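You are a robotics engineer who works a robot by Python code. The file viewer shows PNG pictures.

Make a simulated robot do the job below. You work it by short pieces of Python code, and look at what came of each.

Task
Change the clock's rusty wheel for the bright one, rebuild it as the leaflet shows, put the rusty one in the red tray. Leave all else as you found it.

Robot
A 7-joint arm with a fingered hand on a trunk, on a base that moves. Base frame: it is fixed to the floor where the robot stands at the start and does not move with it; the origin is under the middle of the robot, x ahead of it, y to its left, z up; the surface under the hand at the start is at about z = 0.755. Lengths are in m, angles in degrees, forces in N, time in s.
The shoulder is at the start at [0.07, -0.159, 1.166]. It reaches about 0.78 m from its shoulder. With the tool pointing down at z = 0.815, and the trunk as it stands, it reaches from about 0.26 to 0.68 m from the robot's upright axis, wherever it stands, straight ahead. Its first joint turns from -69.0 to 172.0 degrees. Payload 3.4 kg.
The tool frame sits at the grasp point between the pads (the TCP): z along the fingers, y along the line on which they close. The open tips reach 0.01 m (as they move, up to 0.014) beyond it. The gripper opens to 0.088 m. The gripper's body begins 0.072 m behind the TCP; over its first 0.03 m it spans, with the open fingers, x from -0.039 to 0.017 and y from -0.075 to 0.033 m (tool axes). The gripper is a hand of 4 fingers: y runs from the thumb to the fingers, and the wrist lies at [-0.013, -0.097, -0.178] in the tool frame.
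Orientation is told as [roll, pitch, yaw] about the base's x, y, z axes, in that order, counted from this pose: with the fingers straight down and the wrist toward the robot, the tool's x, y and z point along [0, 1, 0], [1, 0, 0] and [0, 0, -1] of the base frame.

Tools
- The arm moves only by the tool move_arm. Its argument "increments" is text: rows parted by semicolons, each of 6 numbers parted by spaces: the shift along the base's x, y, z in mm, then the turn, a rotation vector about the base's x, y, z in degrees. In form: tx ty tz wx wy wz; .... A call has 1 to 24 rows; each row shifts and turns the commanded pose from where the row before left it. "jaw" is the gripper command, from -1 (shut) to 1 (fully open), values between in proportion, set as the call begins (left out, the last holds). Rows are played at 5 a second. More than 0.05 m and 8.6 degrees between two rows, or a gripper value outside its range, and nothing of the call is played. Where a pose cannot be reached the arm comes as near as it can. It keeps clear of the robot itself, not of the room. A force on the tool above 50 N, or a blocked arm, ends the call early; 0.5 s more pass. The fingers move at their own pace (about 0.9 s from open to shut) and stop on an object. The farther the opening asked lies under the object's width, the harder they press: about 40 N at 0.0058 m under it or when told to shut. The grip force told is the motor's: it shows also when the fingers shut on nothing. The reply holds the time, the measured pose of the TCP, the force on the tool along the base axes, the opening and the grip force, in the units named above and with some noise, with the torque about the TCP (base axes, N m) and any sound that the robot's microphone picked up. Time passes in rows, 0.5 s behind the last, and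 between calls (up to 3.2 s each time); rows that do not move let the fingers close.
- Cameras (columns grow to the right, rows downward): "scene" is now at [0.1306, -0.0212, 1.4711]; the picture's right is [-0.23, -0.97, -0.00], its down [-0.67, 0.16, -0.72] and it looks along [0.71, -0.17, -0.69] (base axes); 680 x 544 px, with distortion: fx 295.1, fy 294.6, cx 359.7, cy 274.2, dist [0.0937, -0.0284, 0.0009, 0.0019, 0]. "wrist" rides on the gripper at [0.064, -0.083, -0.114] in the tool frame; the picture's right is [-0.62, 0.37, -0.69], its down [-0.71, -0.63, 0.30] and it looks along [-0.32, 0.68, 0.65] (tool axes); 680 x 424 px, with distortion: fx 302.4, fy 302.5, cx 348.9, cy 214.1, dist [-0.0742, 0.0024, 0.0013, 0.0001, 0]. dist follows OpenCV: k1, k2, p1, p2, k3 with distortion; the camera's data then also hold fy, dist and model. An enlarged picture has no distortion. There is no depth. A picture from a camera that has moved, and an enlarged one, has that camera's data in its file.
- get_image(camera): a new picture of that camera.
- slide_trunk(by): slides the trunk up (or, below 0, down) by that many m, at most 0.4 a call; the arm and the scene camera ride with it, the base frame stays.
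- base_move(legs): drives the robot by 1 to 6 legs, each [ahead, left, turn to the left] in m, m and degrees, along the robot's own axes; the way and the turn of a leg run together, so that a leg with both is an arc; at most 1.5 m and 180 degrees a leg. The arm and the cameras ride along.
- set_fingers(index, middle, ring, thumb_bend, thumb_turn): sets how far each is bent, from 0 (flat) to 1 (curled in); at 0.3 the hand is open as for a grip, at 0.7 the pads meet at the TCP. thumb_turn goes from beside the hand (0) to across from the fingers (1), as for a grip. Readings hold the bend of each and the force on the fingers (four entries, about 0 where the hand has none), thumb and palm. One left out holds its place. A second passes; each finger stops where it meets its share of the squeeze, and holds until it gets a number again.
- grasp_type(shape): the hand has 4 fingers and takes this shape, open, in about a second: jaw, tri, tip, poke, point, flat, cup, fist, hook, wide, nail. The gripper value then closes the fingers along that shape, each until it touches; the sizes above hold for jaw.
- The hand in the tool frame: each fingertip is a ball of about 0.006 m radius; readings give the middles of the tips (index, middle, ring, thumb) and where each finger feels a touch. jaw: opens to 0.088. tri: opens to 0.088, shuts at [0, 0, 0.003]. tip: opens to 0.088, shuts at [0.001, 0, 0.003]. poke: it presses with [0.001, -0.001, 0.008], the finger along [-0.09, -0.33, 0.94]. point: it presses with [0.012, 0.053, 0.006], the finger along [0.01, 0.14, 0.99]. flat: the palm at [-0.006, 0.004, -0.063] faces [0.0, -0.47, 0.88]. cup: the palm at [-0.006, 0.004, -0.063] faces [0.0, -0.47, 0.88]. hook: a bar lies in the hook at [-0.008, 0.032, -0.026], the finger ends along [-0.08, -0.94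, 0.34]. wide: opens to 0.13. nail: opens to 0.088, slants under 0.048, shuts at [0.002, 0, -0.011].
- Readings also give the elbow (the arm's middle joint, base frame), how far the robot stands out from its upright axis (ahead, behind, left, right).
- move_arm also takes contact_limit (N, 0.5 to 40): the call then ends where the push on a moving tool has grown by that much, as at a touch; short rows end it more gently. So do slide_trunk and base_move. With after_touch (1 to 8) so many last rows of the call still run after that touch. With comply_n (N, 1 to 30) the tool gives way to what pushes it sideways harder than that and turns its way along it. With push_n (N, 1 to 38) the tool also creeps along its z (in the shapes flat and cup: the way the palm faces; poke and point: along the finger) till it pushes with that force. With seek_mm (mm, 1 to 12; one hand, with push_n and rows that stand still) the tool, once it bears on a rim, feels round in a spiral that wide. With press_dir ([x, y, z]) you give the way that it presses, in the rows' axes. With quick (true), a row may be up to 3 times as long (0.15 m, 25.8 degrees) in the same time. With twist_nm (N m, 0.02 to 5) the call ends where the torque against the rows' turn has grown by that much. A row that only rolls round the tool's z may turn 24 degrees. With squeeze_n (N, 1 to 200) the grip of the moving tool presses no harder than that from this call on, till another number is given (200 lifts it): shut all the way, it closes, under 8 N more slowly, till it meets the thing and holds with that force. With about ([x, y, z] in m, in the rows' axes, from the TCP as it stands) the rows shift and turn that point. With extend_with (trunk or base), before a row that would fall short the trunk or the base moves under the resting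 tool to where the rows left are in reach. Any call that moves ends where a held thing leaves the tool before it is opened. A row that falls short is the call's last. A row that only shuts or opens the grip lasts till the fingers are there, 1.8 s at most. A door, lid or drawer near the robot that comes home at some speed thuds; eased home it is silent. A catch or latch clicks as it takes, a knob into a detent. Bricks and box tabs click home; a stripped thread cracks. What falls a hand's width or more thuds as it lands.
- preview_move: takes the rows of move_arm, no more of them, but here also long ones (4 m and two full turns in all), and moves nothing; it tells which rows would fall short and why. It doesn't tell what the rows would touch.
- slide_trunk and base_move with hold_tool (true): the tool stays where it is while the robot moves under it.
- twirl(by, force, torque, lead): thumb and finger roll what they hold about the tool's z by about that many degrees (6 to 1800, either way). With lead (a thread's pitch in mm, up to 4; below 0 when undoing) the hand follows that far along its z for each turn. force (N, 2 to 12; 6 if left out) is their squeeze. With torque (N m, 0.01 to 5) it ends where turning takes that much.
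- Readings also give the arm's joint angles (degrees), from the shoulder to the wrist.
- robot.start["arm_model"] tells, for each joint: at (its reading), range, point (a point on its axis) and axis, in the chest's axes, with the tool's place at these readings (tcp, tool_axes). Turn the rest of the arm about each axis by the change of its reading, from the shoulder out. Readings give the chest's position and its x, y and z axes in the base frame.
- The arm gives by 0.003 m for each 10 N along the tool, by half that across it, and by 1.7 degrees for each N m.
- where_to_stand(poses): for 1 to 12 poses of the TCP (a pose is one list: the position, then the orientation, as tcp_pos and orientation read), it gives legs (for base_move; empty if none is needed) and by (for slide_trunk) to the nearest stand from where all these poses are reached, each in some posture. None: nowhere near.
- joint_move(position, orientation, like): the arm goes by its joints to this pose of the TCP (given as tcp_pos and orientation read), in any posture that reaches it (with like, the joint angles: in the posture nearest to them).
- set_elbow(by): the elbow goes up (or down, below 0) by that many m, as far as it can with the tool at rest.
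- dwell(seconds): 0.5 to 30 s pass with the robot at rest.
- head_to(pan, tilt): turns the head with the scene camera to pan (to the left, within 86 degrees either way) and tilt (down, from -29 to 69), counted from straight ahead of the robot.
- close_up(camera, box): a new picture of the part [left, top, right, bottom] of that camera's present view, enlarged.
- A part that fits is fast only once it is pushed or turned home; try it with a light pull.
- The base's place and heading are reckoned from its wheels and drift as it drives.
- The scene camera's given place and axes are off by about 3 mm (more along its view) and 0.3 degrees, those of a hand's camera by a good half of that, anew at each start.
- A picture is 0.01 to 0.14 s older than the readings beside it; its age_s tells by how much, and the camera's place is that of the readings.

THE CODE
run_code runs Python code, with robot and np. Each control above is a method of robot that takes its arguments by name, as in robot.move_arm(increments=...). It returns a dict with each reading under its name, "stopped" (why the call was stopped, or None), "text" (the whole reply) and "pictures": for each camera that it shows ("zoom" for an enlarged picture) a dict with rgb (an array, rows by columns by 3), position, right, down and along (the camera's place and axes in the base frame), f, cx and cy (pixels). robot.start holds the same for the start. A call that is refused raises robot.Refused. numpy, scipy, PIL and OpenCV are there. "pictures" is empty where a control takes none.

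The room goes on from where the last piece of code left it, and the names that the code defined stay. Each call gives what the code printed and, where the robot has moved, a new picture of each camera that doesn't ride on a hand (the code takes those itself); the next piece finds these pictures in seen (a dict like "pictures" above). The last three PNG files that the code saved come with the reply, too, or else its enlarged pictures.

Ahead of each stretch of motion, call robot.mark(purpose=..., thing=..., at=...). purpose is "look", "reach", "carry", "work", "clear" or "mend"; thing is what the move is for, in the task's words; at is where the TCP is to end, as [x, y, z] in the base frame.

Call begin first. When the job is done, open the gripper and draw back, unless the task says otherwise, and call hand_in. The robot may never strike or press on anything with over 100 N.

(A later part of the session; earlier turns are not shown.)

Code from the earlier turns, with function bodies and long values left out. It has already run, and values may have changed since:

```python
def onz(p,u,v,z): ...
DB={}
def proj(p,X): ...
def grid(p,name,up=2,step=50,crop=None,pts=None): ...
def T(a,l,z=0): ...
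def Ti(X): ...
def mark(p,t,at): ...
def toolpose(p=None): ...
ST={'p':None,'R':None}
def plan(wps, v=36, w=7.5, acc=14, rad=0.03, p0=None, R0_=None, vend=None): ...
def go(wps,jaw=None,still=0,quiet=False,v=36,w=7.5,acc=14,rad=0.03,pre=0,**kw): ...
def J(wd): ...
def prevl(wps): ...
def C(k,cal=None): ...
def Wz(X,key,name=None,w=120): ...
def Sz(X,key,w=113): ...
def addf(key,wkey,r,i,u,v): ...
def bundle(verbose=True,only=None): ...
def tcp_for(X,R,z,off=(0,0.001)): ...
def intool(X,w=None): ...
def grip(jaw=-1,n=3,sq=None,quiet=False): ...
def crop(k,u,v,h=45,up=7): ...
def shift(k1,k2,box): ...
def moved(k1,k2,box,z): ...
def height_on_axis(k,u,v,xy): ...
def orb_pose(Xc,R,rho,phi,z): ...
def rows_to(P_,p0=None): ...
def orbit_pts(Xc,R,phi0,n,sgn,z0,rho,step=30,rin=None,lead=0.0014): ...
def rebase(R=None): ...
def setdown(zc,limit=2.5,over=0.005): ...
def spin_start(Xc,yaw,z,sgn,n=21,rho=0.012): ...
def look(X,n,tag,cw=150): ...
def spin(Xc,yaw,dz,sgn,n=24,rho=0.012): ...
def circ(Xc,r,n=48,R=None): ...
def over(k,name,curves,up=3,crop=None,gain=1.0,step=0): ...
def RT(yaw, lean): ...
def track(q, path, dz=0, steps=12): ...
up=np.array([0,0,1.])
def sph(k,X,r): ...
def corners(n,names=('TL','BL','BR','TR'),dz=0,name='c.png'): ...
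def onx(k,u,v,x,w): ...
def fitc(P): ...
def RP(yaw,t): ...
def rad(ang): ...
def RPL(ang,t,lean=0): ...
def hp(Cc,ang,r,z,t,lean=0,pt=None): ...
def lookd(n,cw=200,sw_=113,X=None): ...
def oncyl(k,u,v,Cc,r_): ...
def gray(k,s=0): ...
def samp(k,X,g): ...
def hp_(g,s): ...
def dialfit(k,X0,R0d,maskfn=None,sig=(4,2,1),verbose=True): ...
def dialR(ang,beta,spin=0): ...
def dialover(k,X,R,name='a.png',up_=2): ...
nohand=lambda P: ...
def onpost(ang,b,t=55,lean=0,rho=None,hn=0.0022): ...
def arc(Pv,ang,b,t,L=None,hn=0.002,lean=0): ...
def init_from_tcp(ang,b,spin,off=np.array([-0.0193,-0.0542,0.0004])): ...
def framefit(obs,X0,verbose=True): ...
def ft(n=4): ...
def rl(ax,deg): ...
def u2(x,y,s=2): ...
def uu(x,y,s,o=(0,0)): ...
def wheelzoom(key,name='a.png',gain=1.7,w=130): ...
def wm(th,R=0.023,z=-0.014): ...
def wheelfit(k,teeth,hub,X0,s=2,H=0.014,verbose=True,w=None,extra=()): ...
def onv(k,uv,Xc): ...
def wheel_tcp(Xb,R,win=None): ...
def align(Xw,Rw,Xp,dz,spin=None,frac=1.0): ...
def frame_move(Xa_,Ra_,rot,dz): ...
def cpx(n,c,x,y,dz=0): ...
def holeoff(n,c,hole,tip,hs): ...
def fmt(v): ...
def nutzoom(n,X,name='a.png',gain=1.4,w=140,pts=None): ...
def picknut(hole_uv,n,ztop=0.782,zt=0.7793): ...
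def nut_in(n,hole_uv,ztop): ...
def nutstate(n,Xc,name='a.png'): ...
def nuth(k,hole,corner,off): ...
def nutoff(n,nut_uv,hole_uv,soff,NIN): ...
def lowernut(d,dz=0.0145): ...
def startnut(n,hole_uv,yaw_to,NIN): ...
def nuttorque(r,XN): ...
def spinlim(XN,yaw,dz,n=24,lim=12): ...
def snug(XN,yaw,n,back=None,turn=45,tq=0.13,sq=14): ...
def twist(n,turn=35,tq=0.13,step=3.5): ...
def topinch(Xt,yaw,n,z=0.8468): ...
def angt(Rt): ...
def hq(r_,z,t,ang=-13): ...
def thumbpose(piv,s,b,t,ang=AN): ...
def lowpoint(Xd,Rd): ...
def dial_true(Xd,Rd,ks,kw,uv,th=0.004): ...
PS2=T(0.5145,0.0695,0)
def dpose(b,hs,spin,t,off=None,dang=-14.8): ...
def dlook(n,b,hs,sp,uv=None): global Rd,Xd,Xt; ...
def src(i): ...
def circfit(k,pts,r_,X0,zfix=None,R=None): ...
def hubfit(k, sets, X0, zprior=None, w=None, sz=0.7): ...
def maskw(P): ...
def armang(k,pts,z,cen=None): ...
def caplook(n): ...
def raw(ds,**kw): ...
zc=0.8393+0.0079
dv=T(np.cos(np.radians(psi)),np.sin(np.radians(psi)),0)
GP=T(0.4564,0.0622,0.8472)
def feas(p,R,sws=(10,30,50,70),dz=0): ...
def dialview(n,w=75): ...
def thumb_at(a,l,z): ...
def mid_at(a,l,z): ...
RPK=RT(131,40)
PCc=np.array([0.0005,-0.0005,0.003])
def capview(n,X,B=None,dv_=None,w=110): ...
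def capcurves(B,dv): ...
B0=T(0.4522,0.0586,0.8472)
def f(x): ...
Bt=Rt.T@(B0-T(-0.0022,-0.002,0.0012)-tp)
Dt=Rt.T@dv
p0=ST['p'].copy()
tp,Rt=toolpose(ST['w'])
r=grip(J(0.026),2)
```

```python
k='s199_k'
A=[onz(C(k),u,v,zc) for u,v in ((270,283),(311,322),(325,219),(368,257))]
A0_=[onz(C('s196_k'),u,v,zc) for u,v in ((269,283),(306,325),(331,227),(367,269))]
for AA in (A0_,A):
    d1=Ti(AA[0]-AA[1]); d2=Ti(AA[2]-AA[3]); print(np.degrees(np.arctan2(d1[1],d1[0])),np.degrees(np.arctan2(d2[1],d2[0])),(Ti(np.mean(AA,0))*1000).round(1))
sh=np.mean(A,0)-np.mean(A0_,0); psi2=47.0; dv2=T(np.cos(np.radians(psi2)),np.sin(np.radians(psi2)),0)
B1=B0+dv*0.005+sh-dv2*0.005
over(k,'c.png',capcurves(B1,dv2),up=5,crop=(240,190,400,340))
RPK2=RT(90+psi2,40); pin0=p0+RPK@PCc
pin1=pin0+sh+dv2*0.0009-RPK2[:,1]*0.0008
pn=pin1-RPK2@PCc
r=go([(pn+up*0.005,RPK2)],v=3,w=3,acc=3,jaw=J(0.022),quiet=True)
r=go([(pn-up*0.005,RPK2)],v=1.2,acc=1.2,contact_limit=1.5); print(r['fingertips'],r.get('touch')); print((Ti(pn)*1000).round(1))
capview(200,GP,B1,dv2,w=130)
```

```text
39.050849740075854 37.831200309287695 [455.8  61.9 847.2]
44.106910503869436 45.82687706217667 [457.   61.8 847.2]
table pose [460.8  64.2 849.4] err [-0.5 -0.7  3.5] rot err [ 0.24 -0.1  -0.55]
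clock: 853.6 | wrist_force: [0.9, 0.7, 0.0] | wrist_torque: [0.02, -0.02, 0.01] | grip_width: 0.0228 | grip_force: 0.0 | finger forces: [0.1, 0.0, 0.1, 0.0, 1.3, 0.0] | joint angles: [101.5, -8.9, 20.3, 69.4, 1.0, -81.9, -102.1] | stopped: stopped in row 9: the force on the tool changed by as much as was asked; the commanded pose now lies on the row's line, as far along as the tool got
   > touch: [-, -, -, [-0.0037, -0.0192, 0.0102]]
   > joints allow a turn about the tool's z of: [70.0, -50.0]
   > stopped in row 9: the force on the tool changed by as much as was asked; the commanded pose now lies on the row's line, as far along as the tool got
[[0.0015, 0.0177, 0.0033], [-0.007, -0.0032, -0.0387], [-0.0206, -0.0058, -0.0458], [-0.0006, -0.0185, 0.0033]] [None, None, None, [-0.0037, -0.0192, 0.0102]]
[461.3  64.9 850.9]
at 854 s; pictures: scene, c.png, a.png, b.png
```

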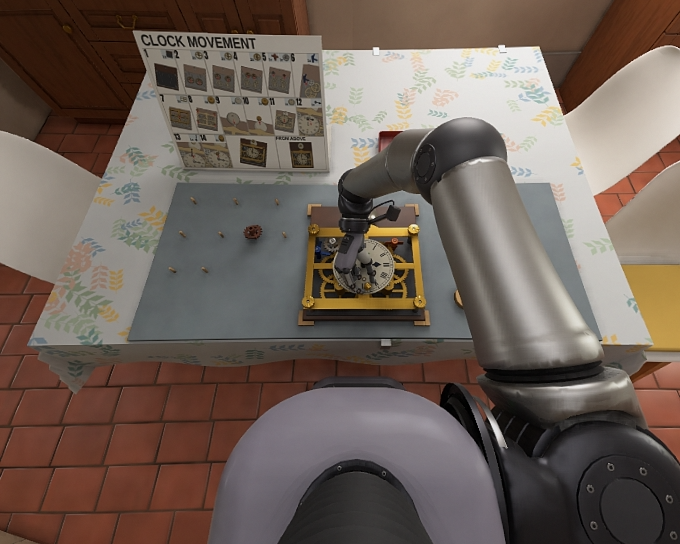

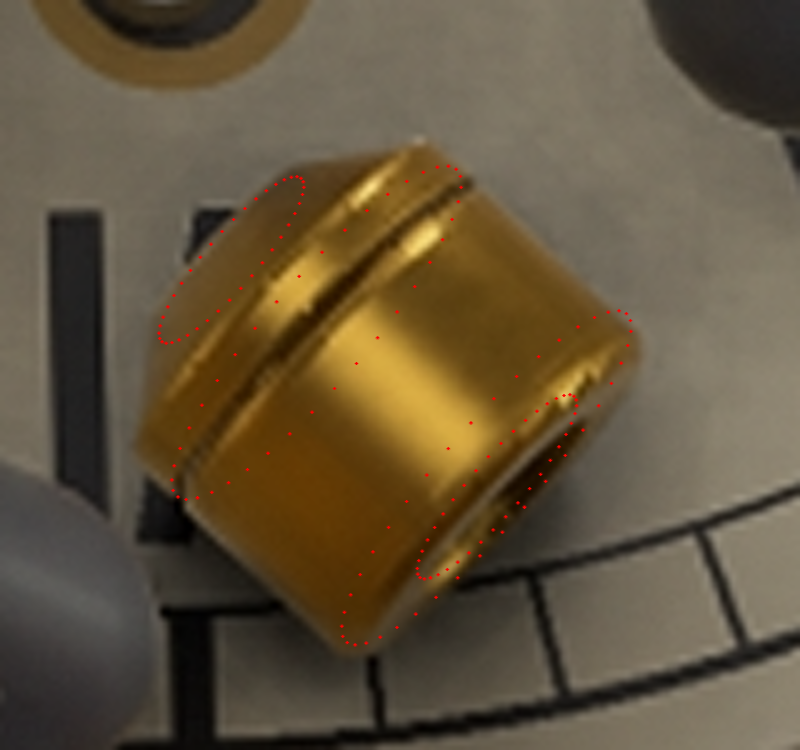

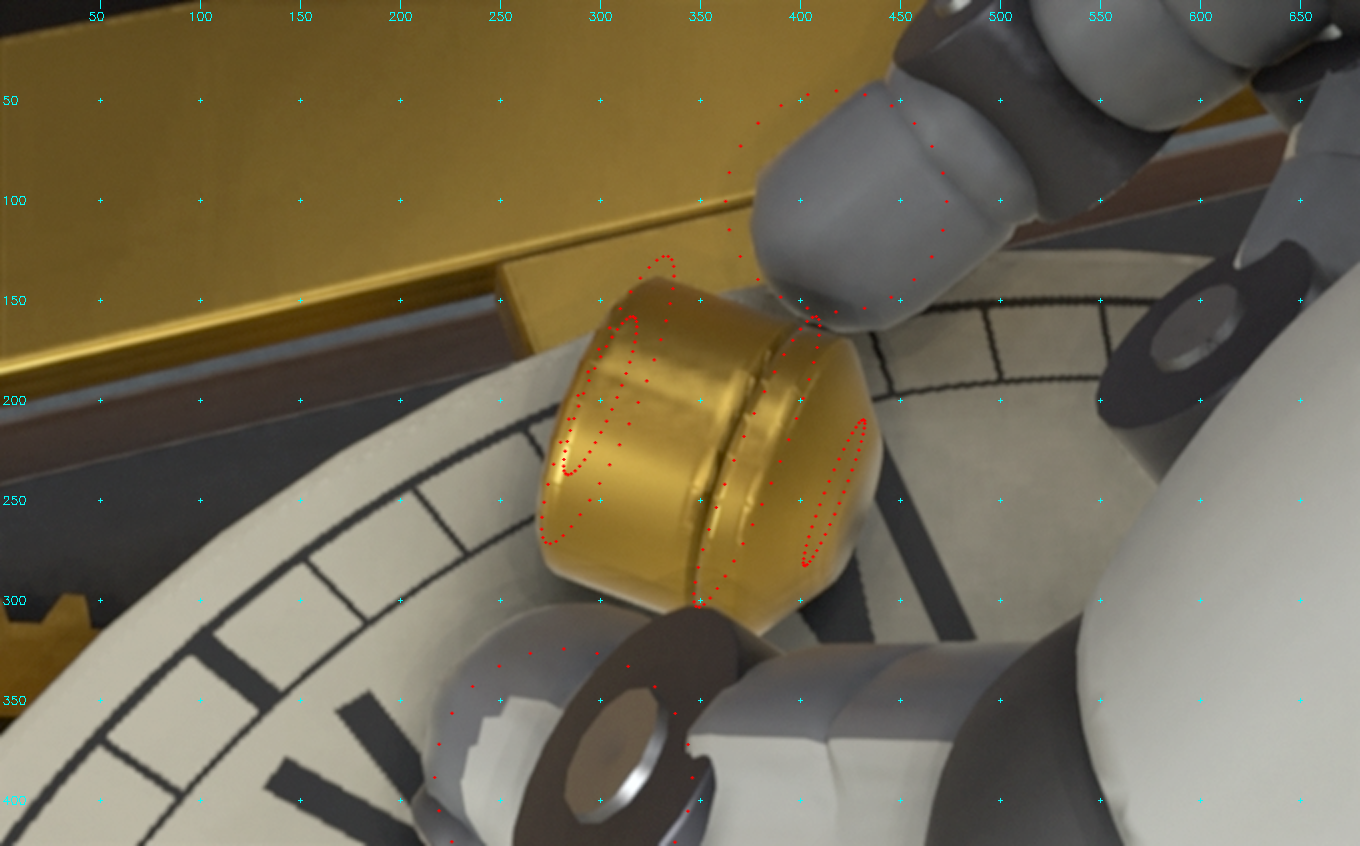

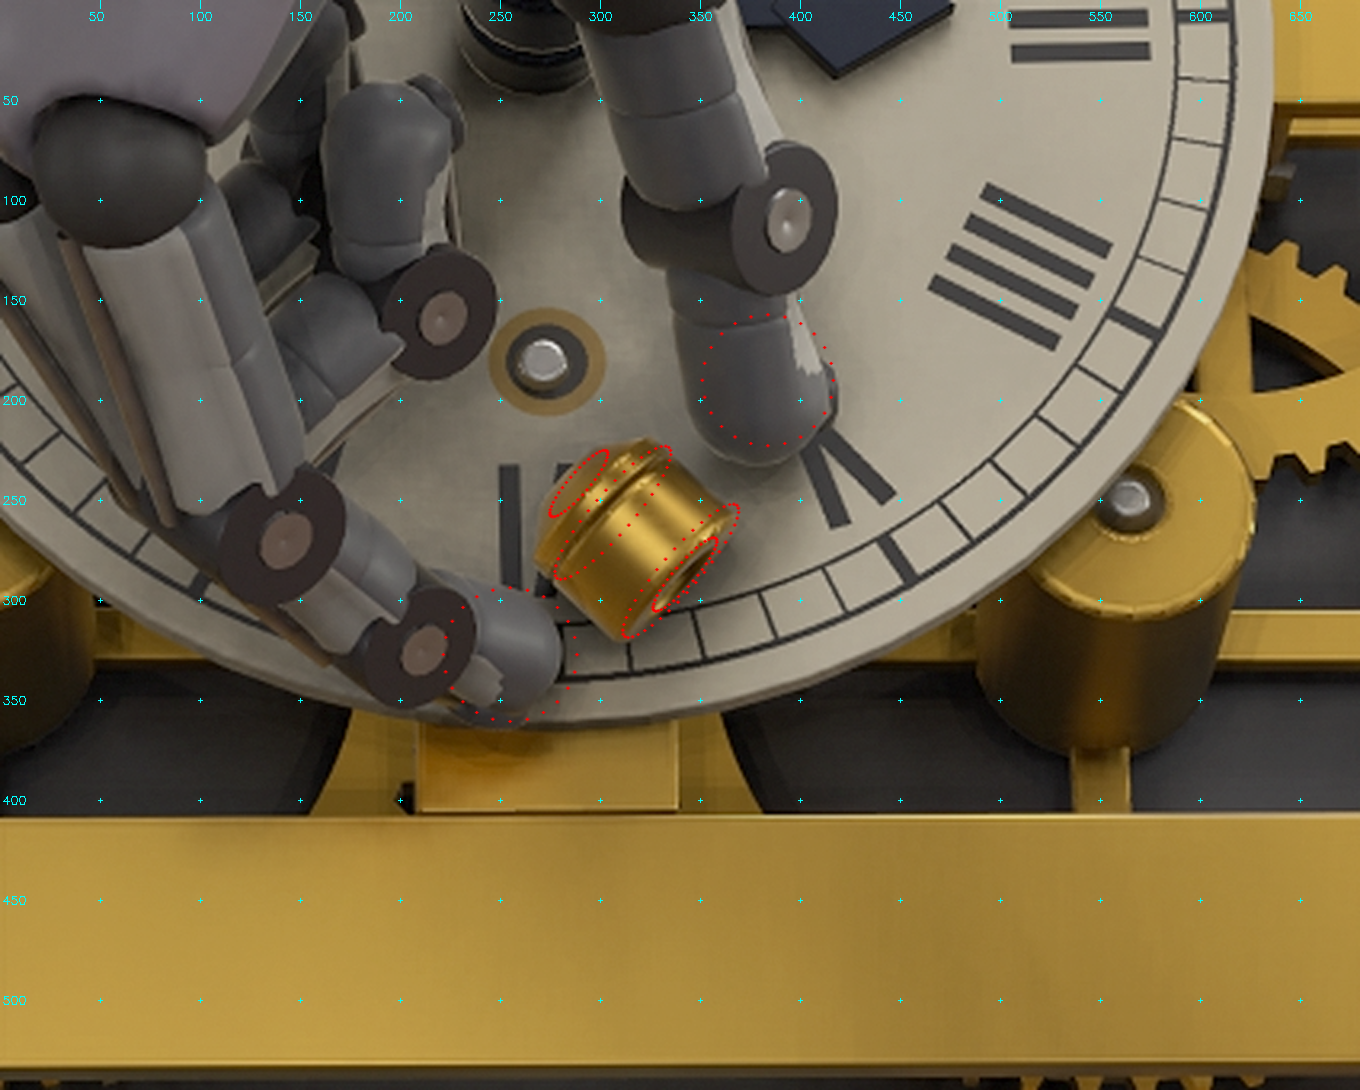

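```python
r=grip(-1,2,3); print(r.get('touch'))
Rt=toolpose(ST['w'])[1]
for i in (0,3):
    dd=Rt@(np.array(r['touch'][i])-np.array(r['fingertips'][i])); print(i,(Ti(dd)*1000).round(1),np.degrees(np.arcsin(dd[2]/np.linalg.norm(dd))).round(1))
capview(201,GP,None,None,w=130)
```

```text
table pose [460.7  63.9 849.1] err [-0.1 -0.3 -0.3] rot err [ 0.04  0.02 -0.03]
clock: 854.9 | wrist_force: [0.7, -0.6, 0.1] | wrist_torque: [-0.01, 0.0, 0.03] | grip_width: 0.0131 | grip_force: 3.1 | finger forces: [2.5, 0.0, 0.0, 0.0, 2.6, 0.0] | joint angles: [101.4, -8.8, 20.3, 69.4, 1.0, -81.9, -102.1] | stopped: None
   > mean force: [0.1, -0.15, 0.92]
   > touch: [[-0.0012, 0.01, 0.0039], -, -, [0.0011, -0.0061, 0.002]]
   > joints allow a turn about the tool's z of: [70.0, -50.0]
   tips [[0.0011, 0.014, 0.0029], [-0.0071, -0.0031, -0.0447], [-0.0211, -0.0064, -0.0501], [0.0009, -0.0107, 0.0021]]
[[-0.0012, 0.01, 0.0039], None, None, [0.0011, -0.0061, 0.002]]
0 [ 3.7 -1.9 -2.3] -28.5
3 [-3.4  3.1  0.2] 2.7
at 855 s; pictures: scene, a.png, b.png
```

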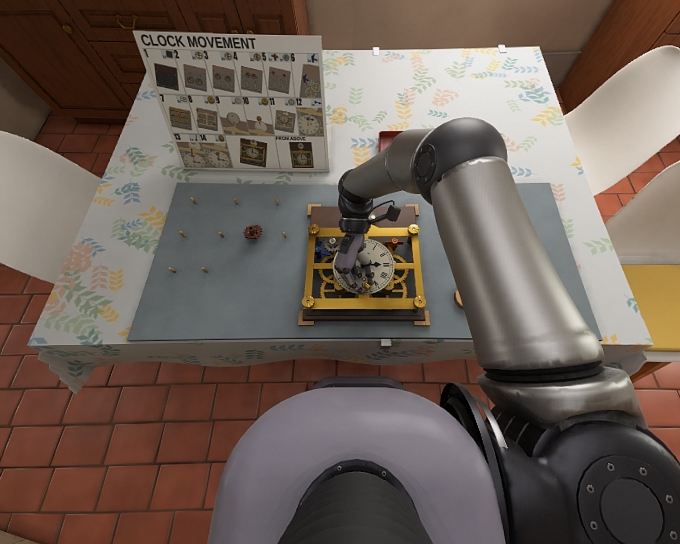

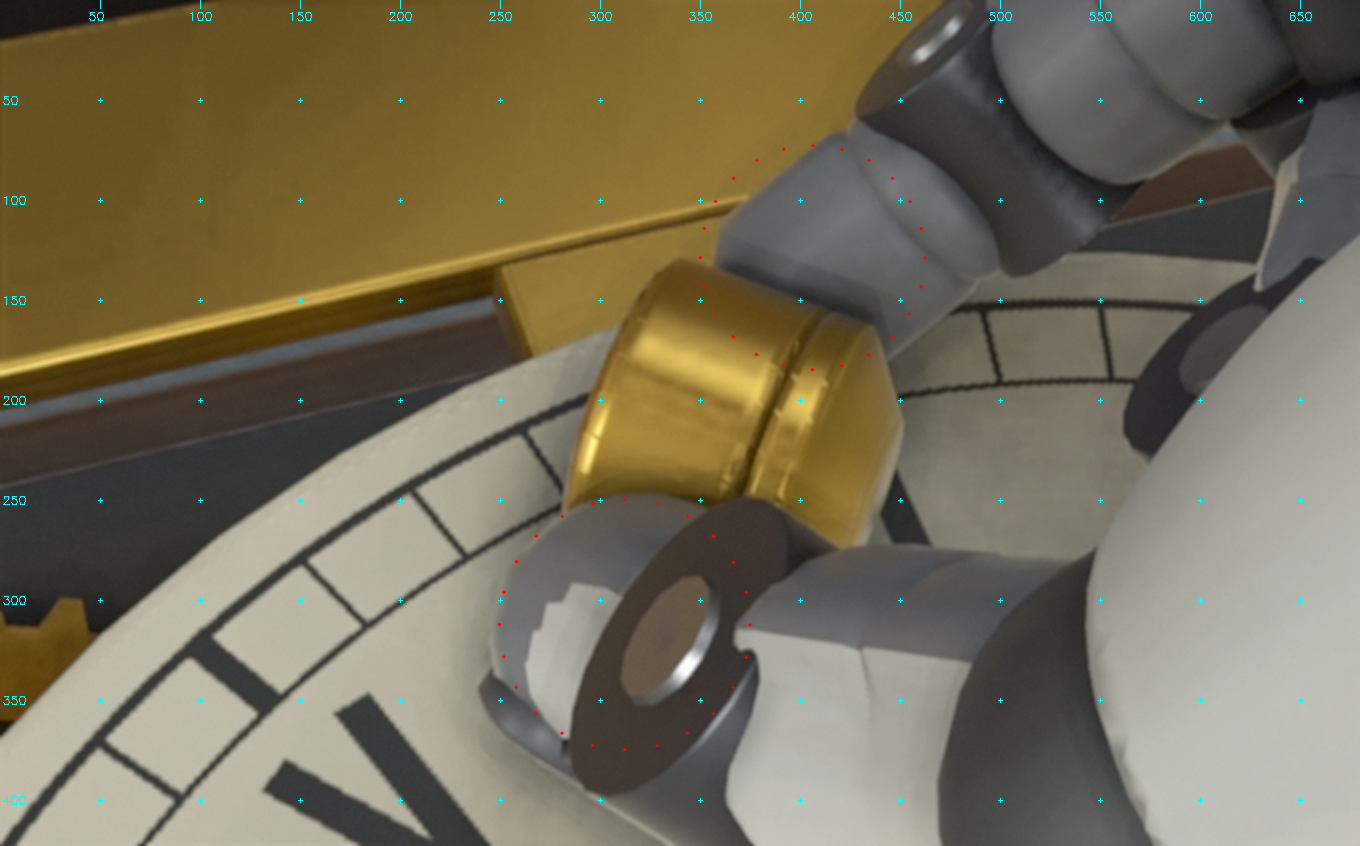

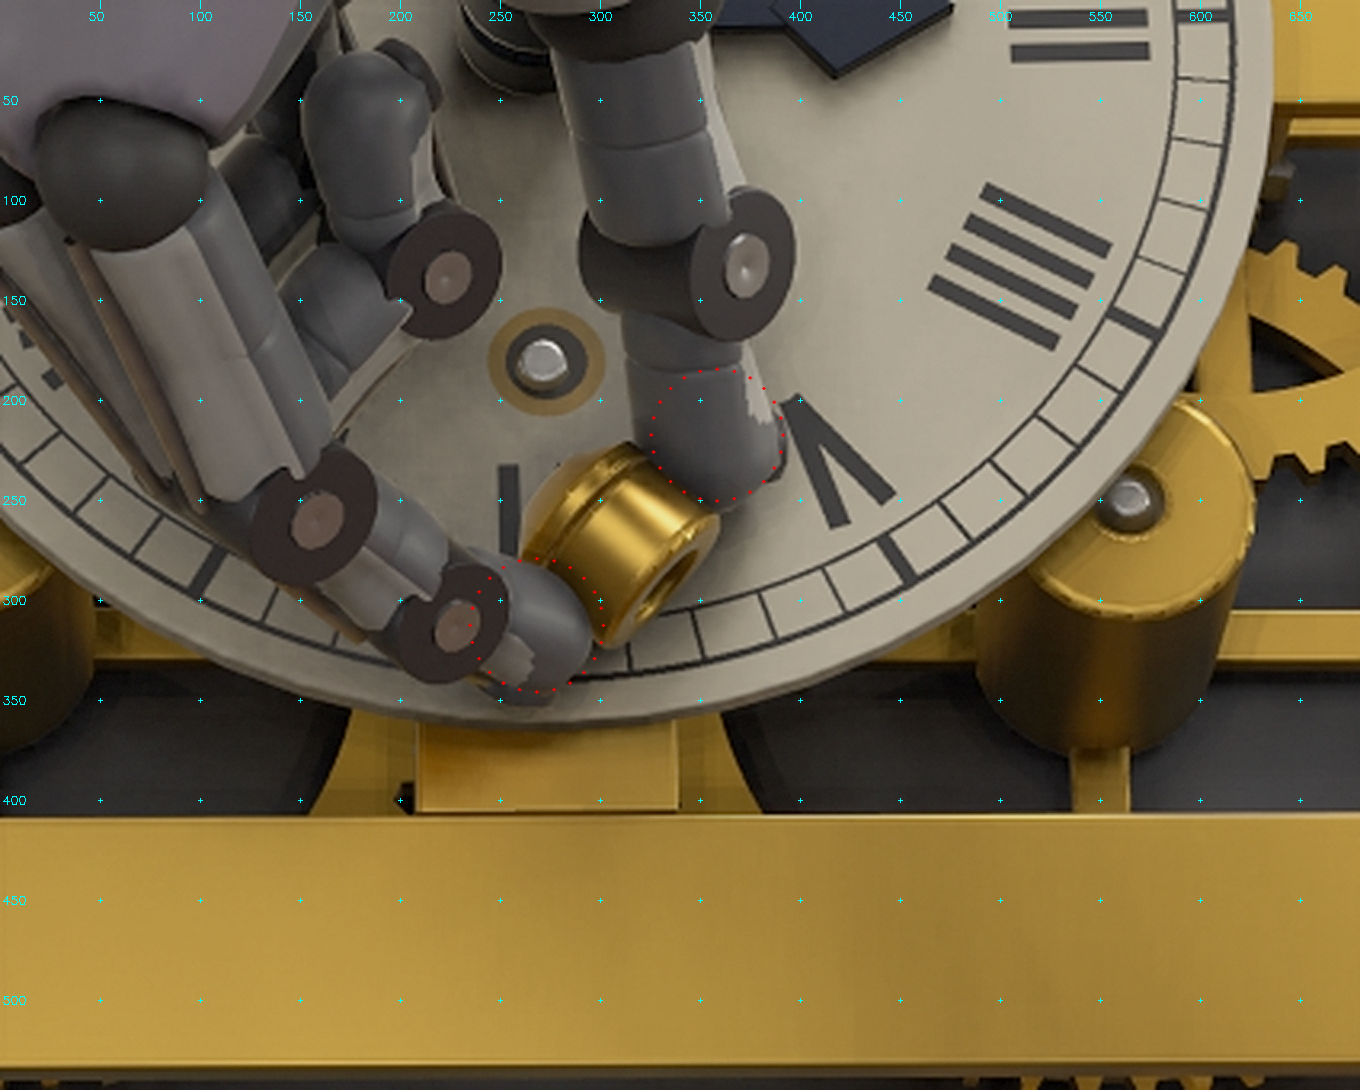

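```python
p1=ST['p'].copy()
r=go([(p1+up*0.0042,None)],v=1.5,acc=1.5,still=2); print(r.get('touch'),r['fingertips'])
Rt=toolpose(ST['w'])[1]
if r.get('touch'):
  for i in (0,3):
    if r['touch'][i]: dd=Rt@(np.array(r['touch'][i])-np.array(r['fingertips'][i])); print(i,(Ti(dd)*1000).round(1),np.degrees(np.arcsin(dd[2]/np.linalg.norm(dd))).round(1))
capview(202,GP+up*0.003,None,None,w=130)
```

```text
table pose [460.9  64.7 851.4] err [ 0.1  0.5 -2.3] rot err [ 0.06  0.05 -0.13]
clock: 856.2 | wrist_force: [0.3, 0.0, -0.7] | wrist_torque: [-0.03, 0.0, -0.02] | grip_width: 0.013 | grip_force: 2.9 | finger forces: [2.5, 0.1, 0.1, 0.1, 2.6, 0.1] | joint angles: [102.1, -8.7, 20.5, 70.0, 1.0, -82.0, -102.0] | stopped: None
   > mean force: [0.04, -0.21, -0.17]
   > touch: [[-0.0014, 0.0105, 0.0041], -, -, [0.0015, -0.0058, 0.0023]]
   > joints allow a turn about the tool's z of: [60.0, -50.0]
[[-0.0014, 0.0105, 0.0041], None, None, [0.0015, -0.0058, 0.0023]] [[0.0011, 0.014, 0.0029], [-0.0071, -0.0031, -0.0447], [-0.0207, -0.0047, -0.0513], [0.0009, -0.0107, 0.0021]]
0 [ 3.3 -1.6 -2.5] -34.6
3 [-3.9  3.   0.2] 2.9
at 856 s; pictures: scene, a.png, b.png
```

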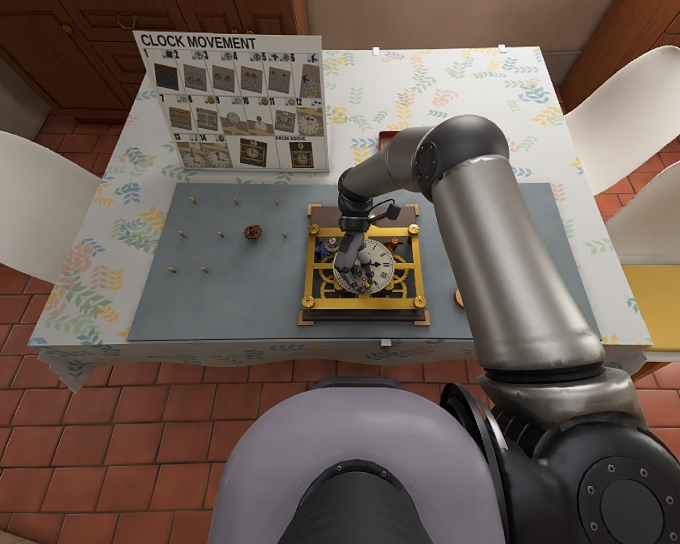

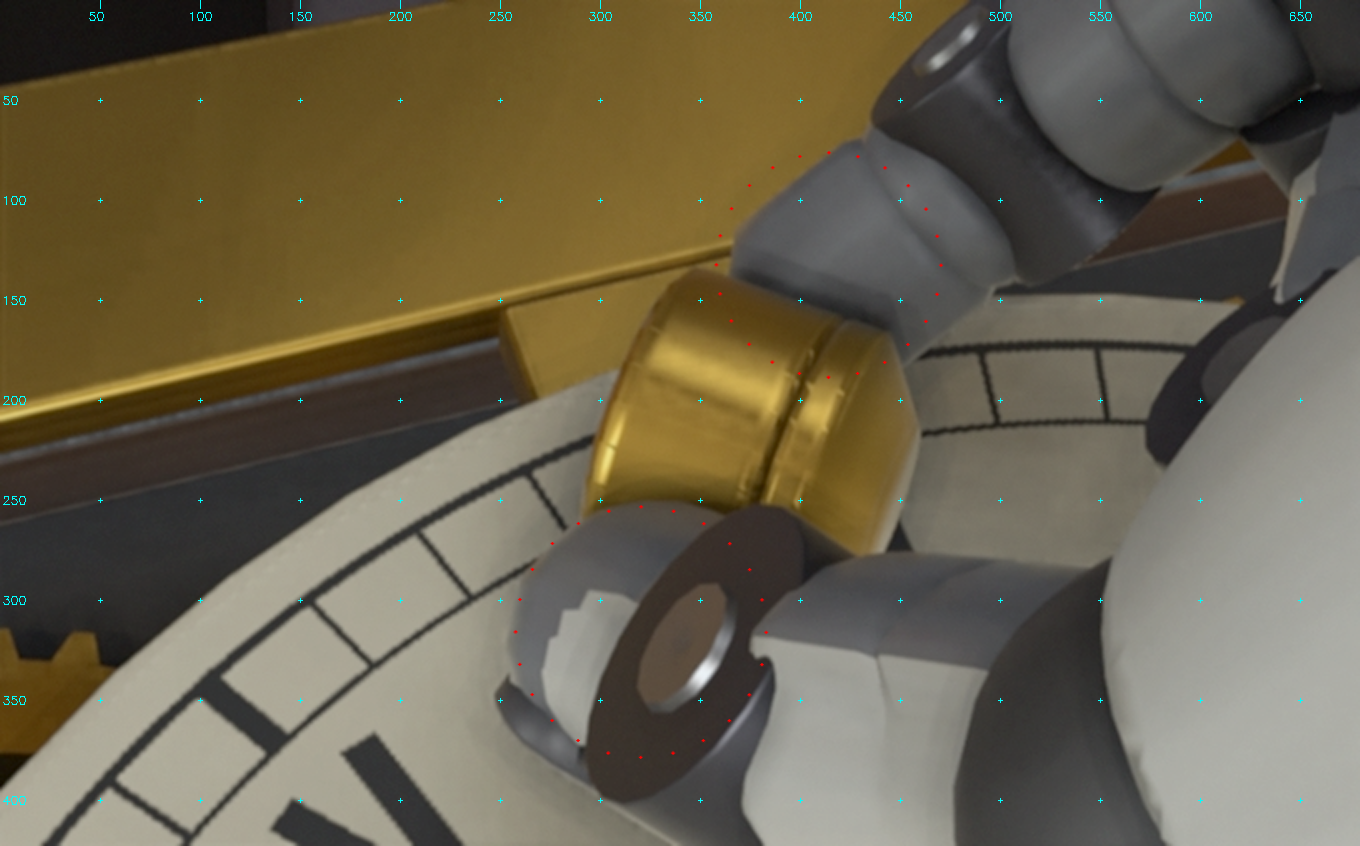

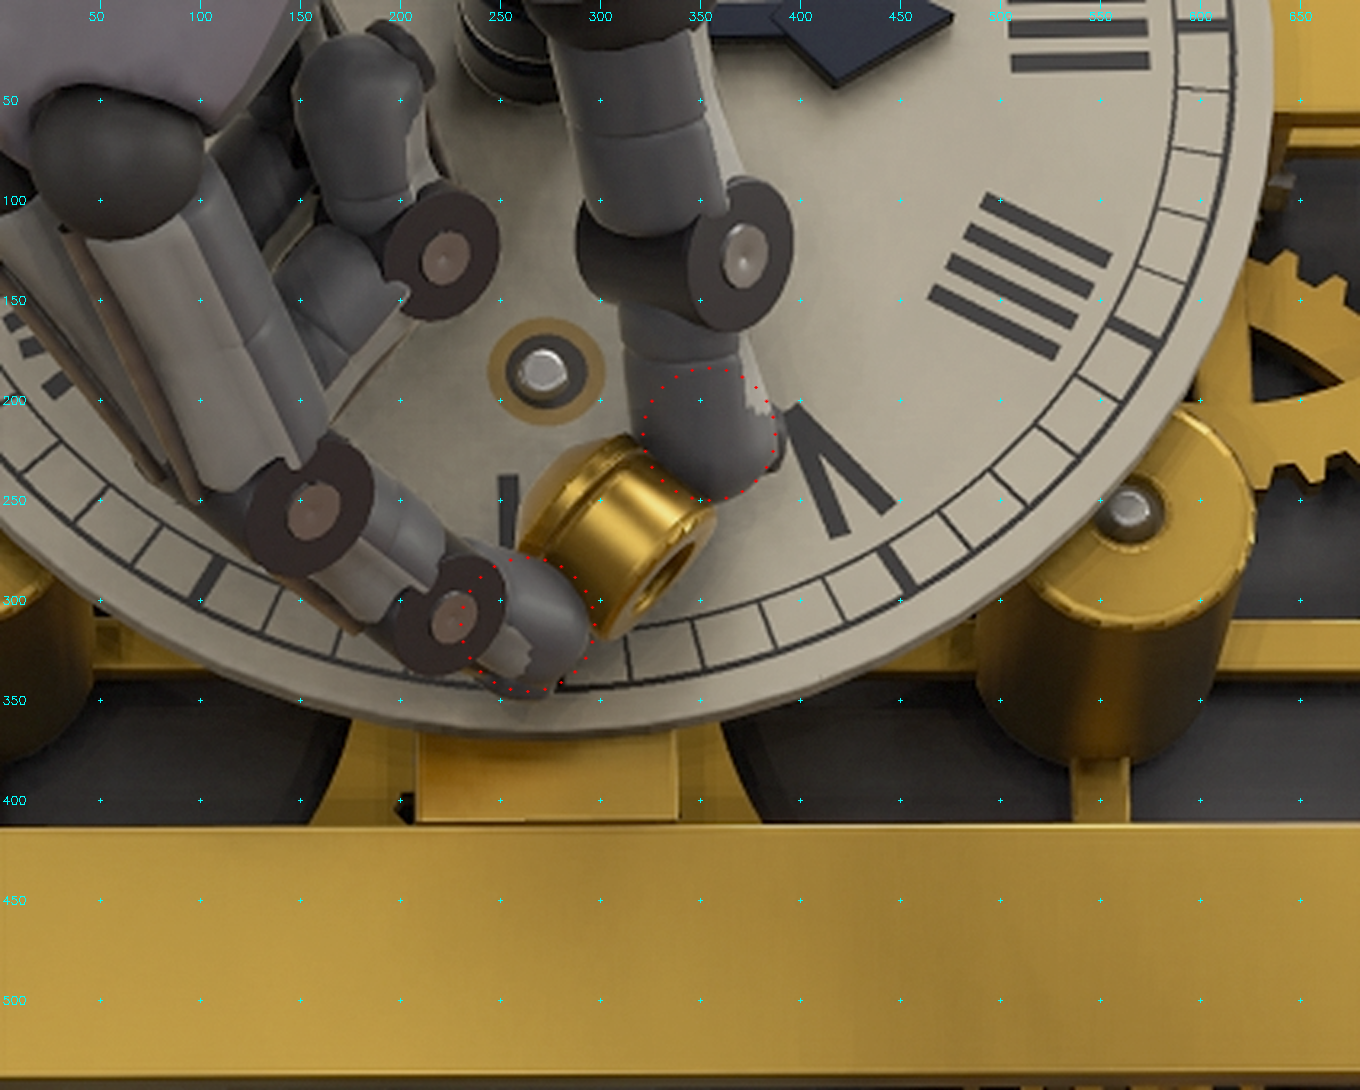

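```python
PP=np.array([0.0008,0.0015,0.0026]); RF=RT(115,-50)
def pin(X,R): return X-R@PP,R
pc0=ST['p']+ST['R']@PP; print(Ti(pc0)*1000)
wps=[pin(pc0+T(0.006,0.002,0.014),RT(136,36)),pin(T(0.488,0.069,0.884),RT(127,-5)),pin(T(0.511,0.0695,0.884),RT(117,-44)),pin(T(0.5140,0.0697,0.8765),RF)]
print(prevl(wps+[pin(T(0.514,0.0697,0.859),RF)]),len(plan(wps,8,5.5,3,0.008)[0]))
mark('carry','cap',pin(T(0.514,0.0697,0.8606),RF)[0])
r=go(wps,v=8,w=5.5,acc=3,rad=0.008,still=1); print(r.get('touch'),r['fingertips'],r['elbow'])
tp,Rt=toolpose(ST['w']); Pn=tp+Rt@PP
DB['w203']=ST['w']; Sz(PS2+up*0.865,'s203_k',w=57); Wz(PS2+up*0.866,'w203_k',w=120)
for k,nm in (('w203_k','a.png'),('s203_k','b.png')):
    over(k,nm,capcurves(Pn-up*0.0063,up)+[circ(PS2+up*0.8622,0.002,12),circ(PS2+up*0.8543,0.0073,24)],up=2,gain=1.4,step=50)
```

```text
[458.11704795  63.56860182 852.16182405]
every row is in reach 21
table pose [512.4  66.2 874.3] err [-0.9 -1.5 -4.5] rot err [-0.25 -0.12 -0.13]
clock: 860.9 | wrist_force: [-0.8, 0.1, 0.3] | wrist_torque: [0.0, 0.01, -0.02] | grip_width: 0.013 | grip_force: 2.3 | finger forces: [2.3, 0.1, 0.1, 0.0, 2.5, 0.1] | joint angles: [94.1, 58.2, 48.4, 126.9, -21.3, 4.5, -152.9] | stopped: None
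   > touch: [[-0.0009, 0.0101, 0.0046], -, -, [0.0007, -0.0061, 0.0028]]
   > joints allow a turn about the tool's z of: [150.0, -80.0]
[[-0.0009, 0.0101, 0.0046], None, None, [0.0007, -0.0061, 0.0028]] [[0.0011, 0.014, 0.0029], [-0.0071, -0.0031, -0.0447], [-0.0207, -0.0047, -0.0513], [0.0009, -0.0107, 0.0021]] [0.2821, -0.3612, 1.1608]
at 861 s; pictures: scene, a.png, b.png
```

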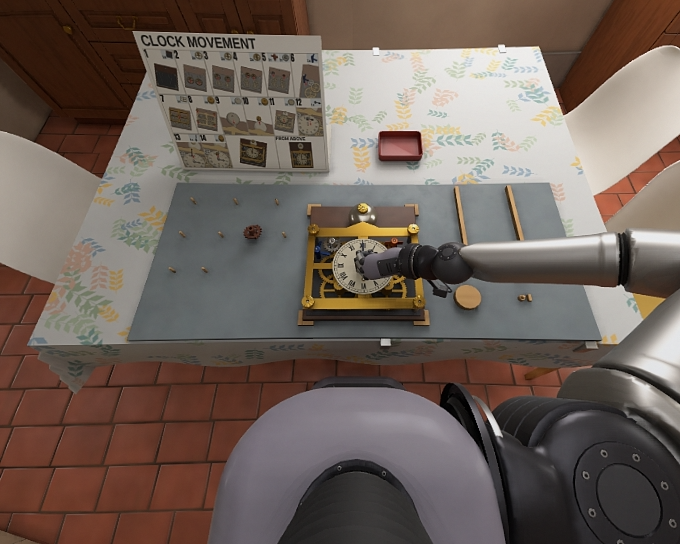

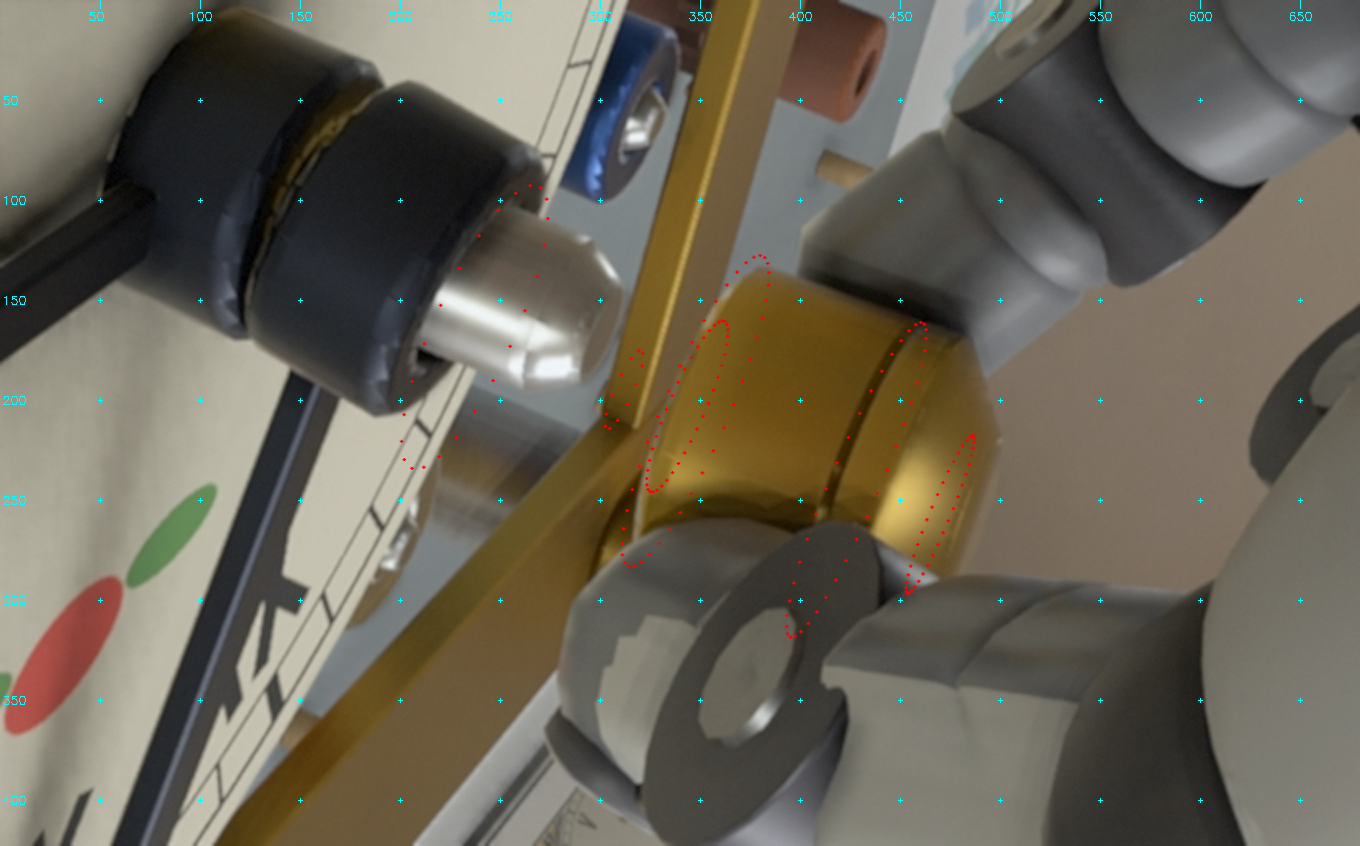

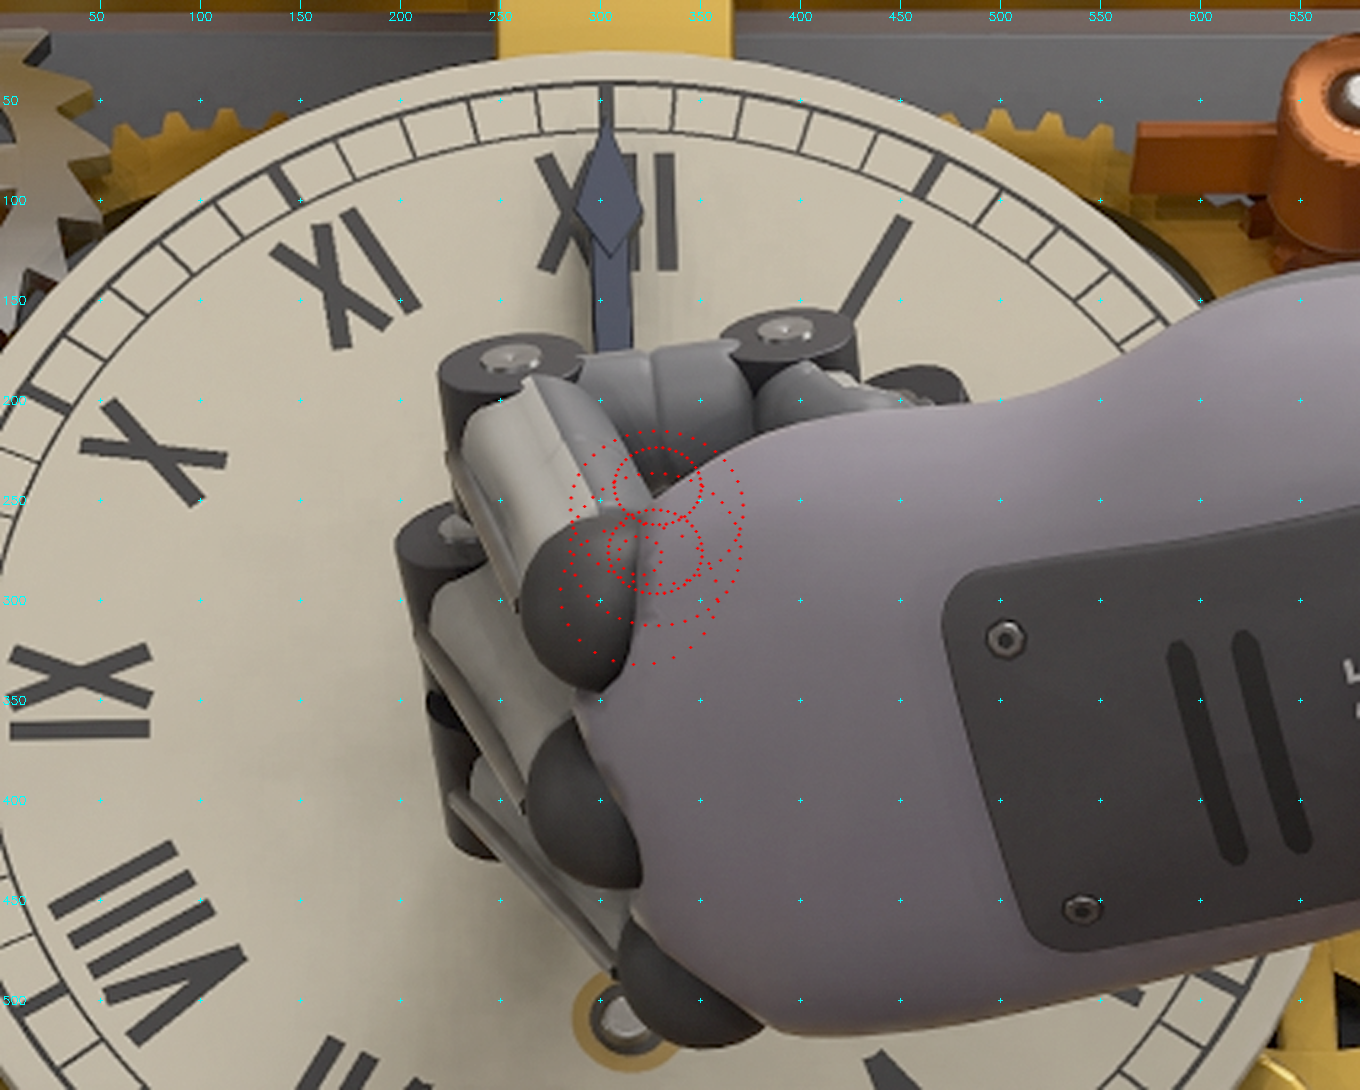

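```python
Wz(PS2+up*0.845,'w203_d',w=330); grid(DB['w203_d'],'a.png',up=2,step=50)
Wz(PS2+up*0.864,'w203_z',w=80); p=dict(DB['w203_z']); grid(p,'b.png',up=2,step=50)
def maskd(P):
    uv=proj(C('w203_d'),PS2+up*0.8393+P@dialR(0,0.01,0.9).T)
    return (uv[:,0]>5)&(uv[:,0]<675)&(uv[:,1]>5)&(uv[:,1]<418)&(np.abs(P[:,0])>0.0)&~((np.abs(P[:,0])<0.012)&(P[:,1]<0)&(P[:,1]>-0.043))&~((P[:,0]>0)&(np.abs(P[:,1]-0.008)<0.016)&(P[:,0]>0.035))&~((P[:,1]>0)&(np.abs(P[:,0]-0.55*P[:,1])<0.018))
Xw,Rw=dialfit('w203_d',T(0.5135,0.0705,0.8378),dialR(0,0.01,0.9),maskd,sig=(4,2,1.2)); dialover('w203_d',Xw,Rw,'c.png')
```

```text
dial centre [512.6  70.9 836. ] tilt 0.2 high side ang 126.3 spin 1.0 rms 0.156
at 861 s; pictures: a.png, b.png, c.png
```

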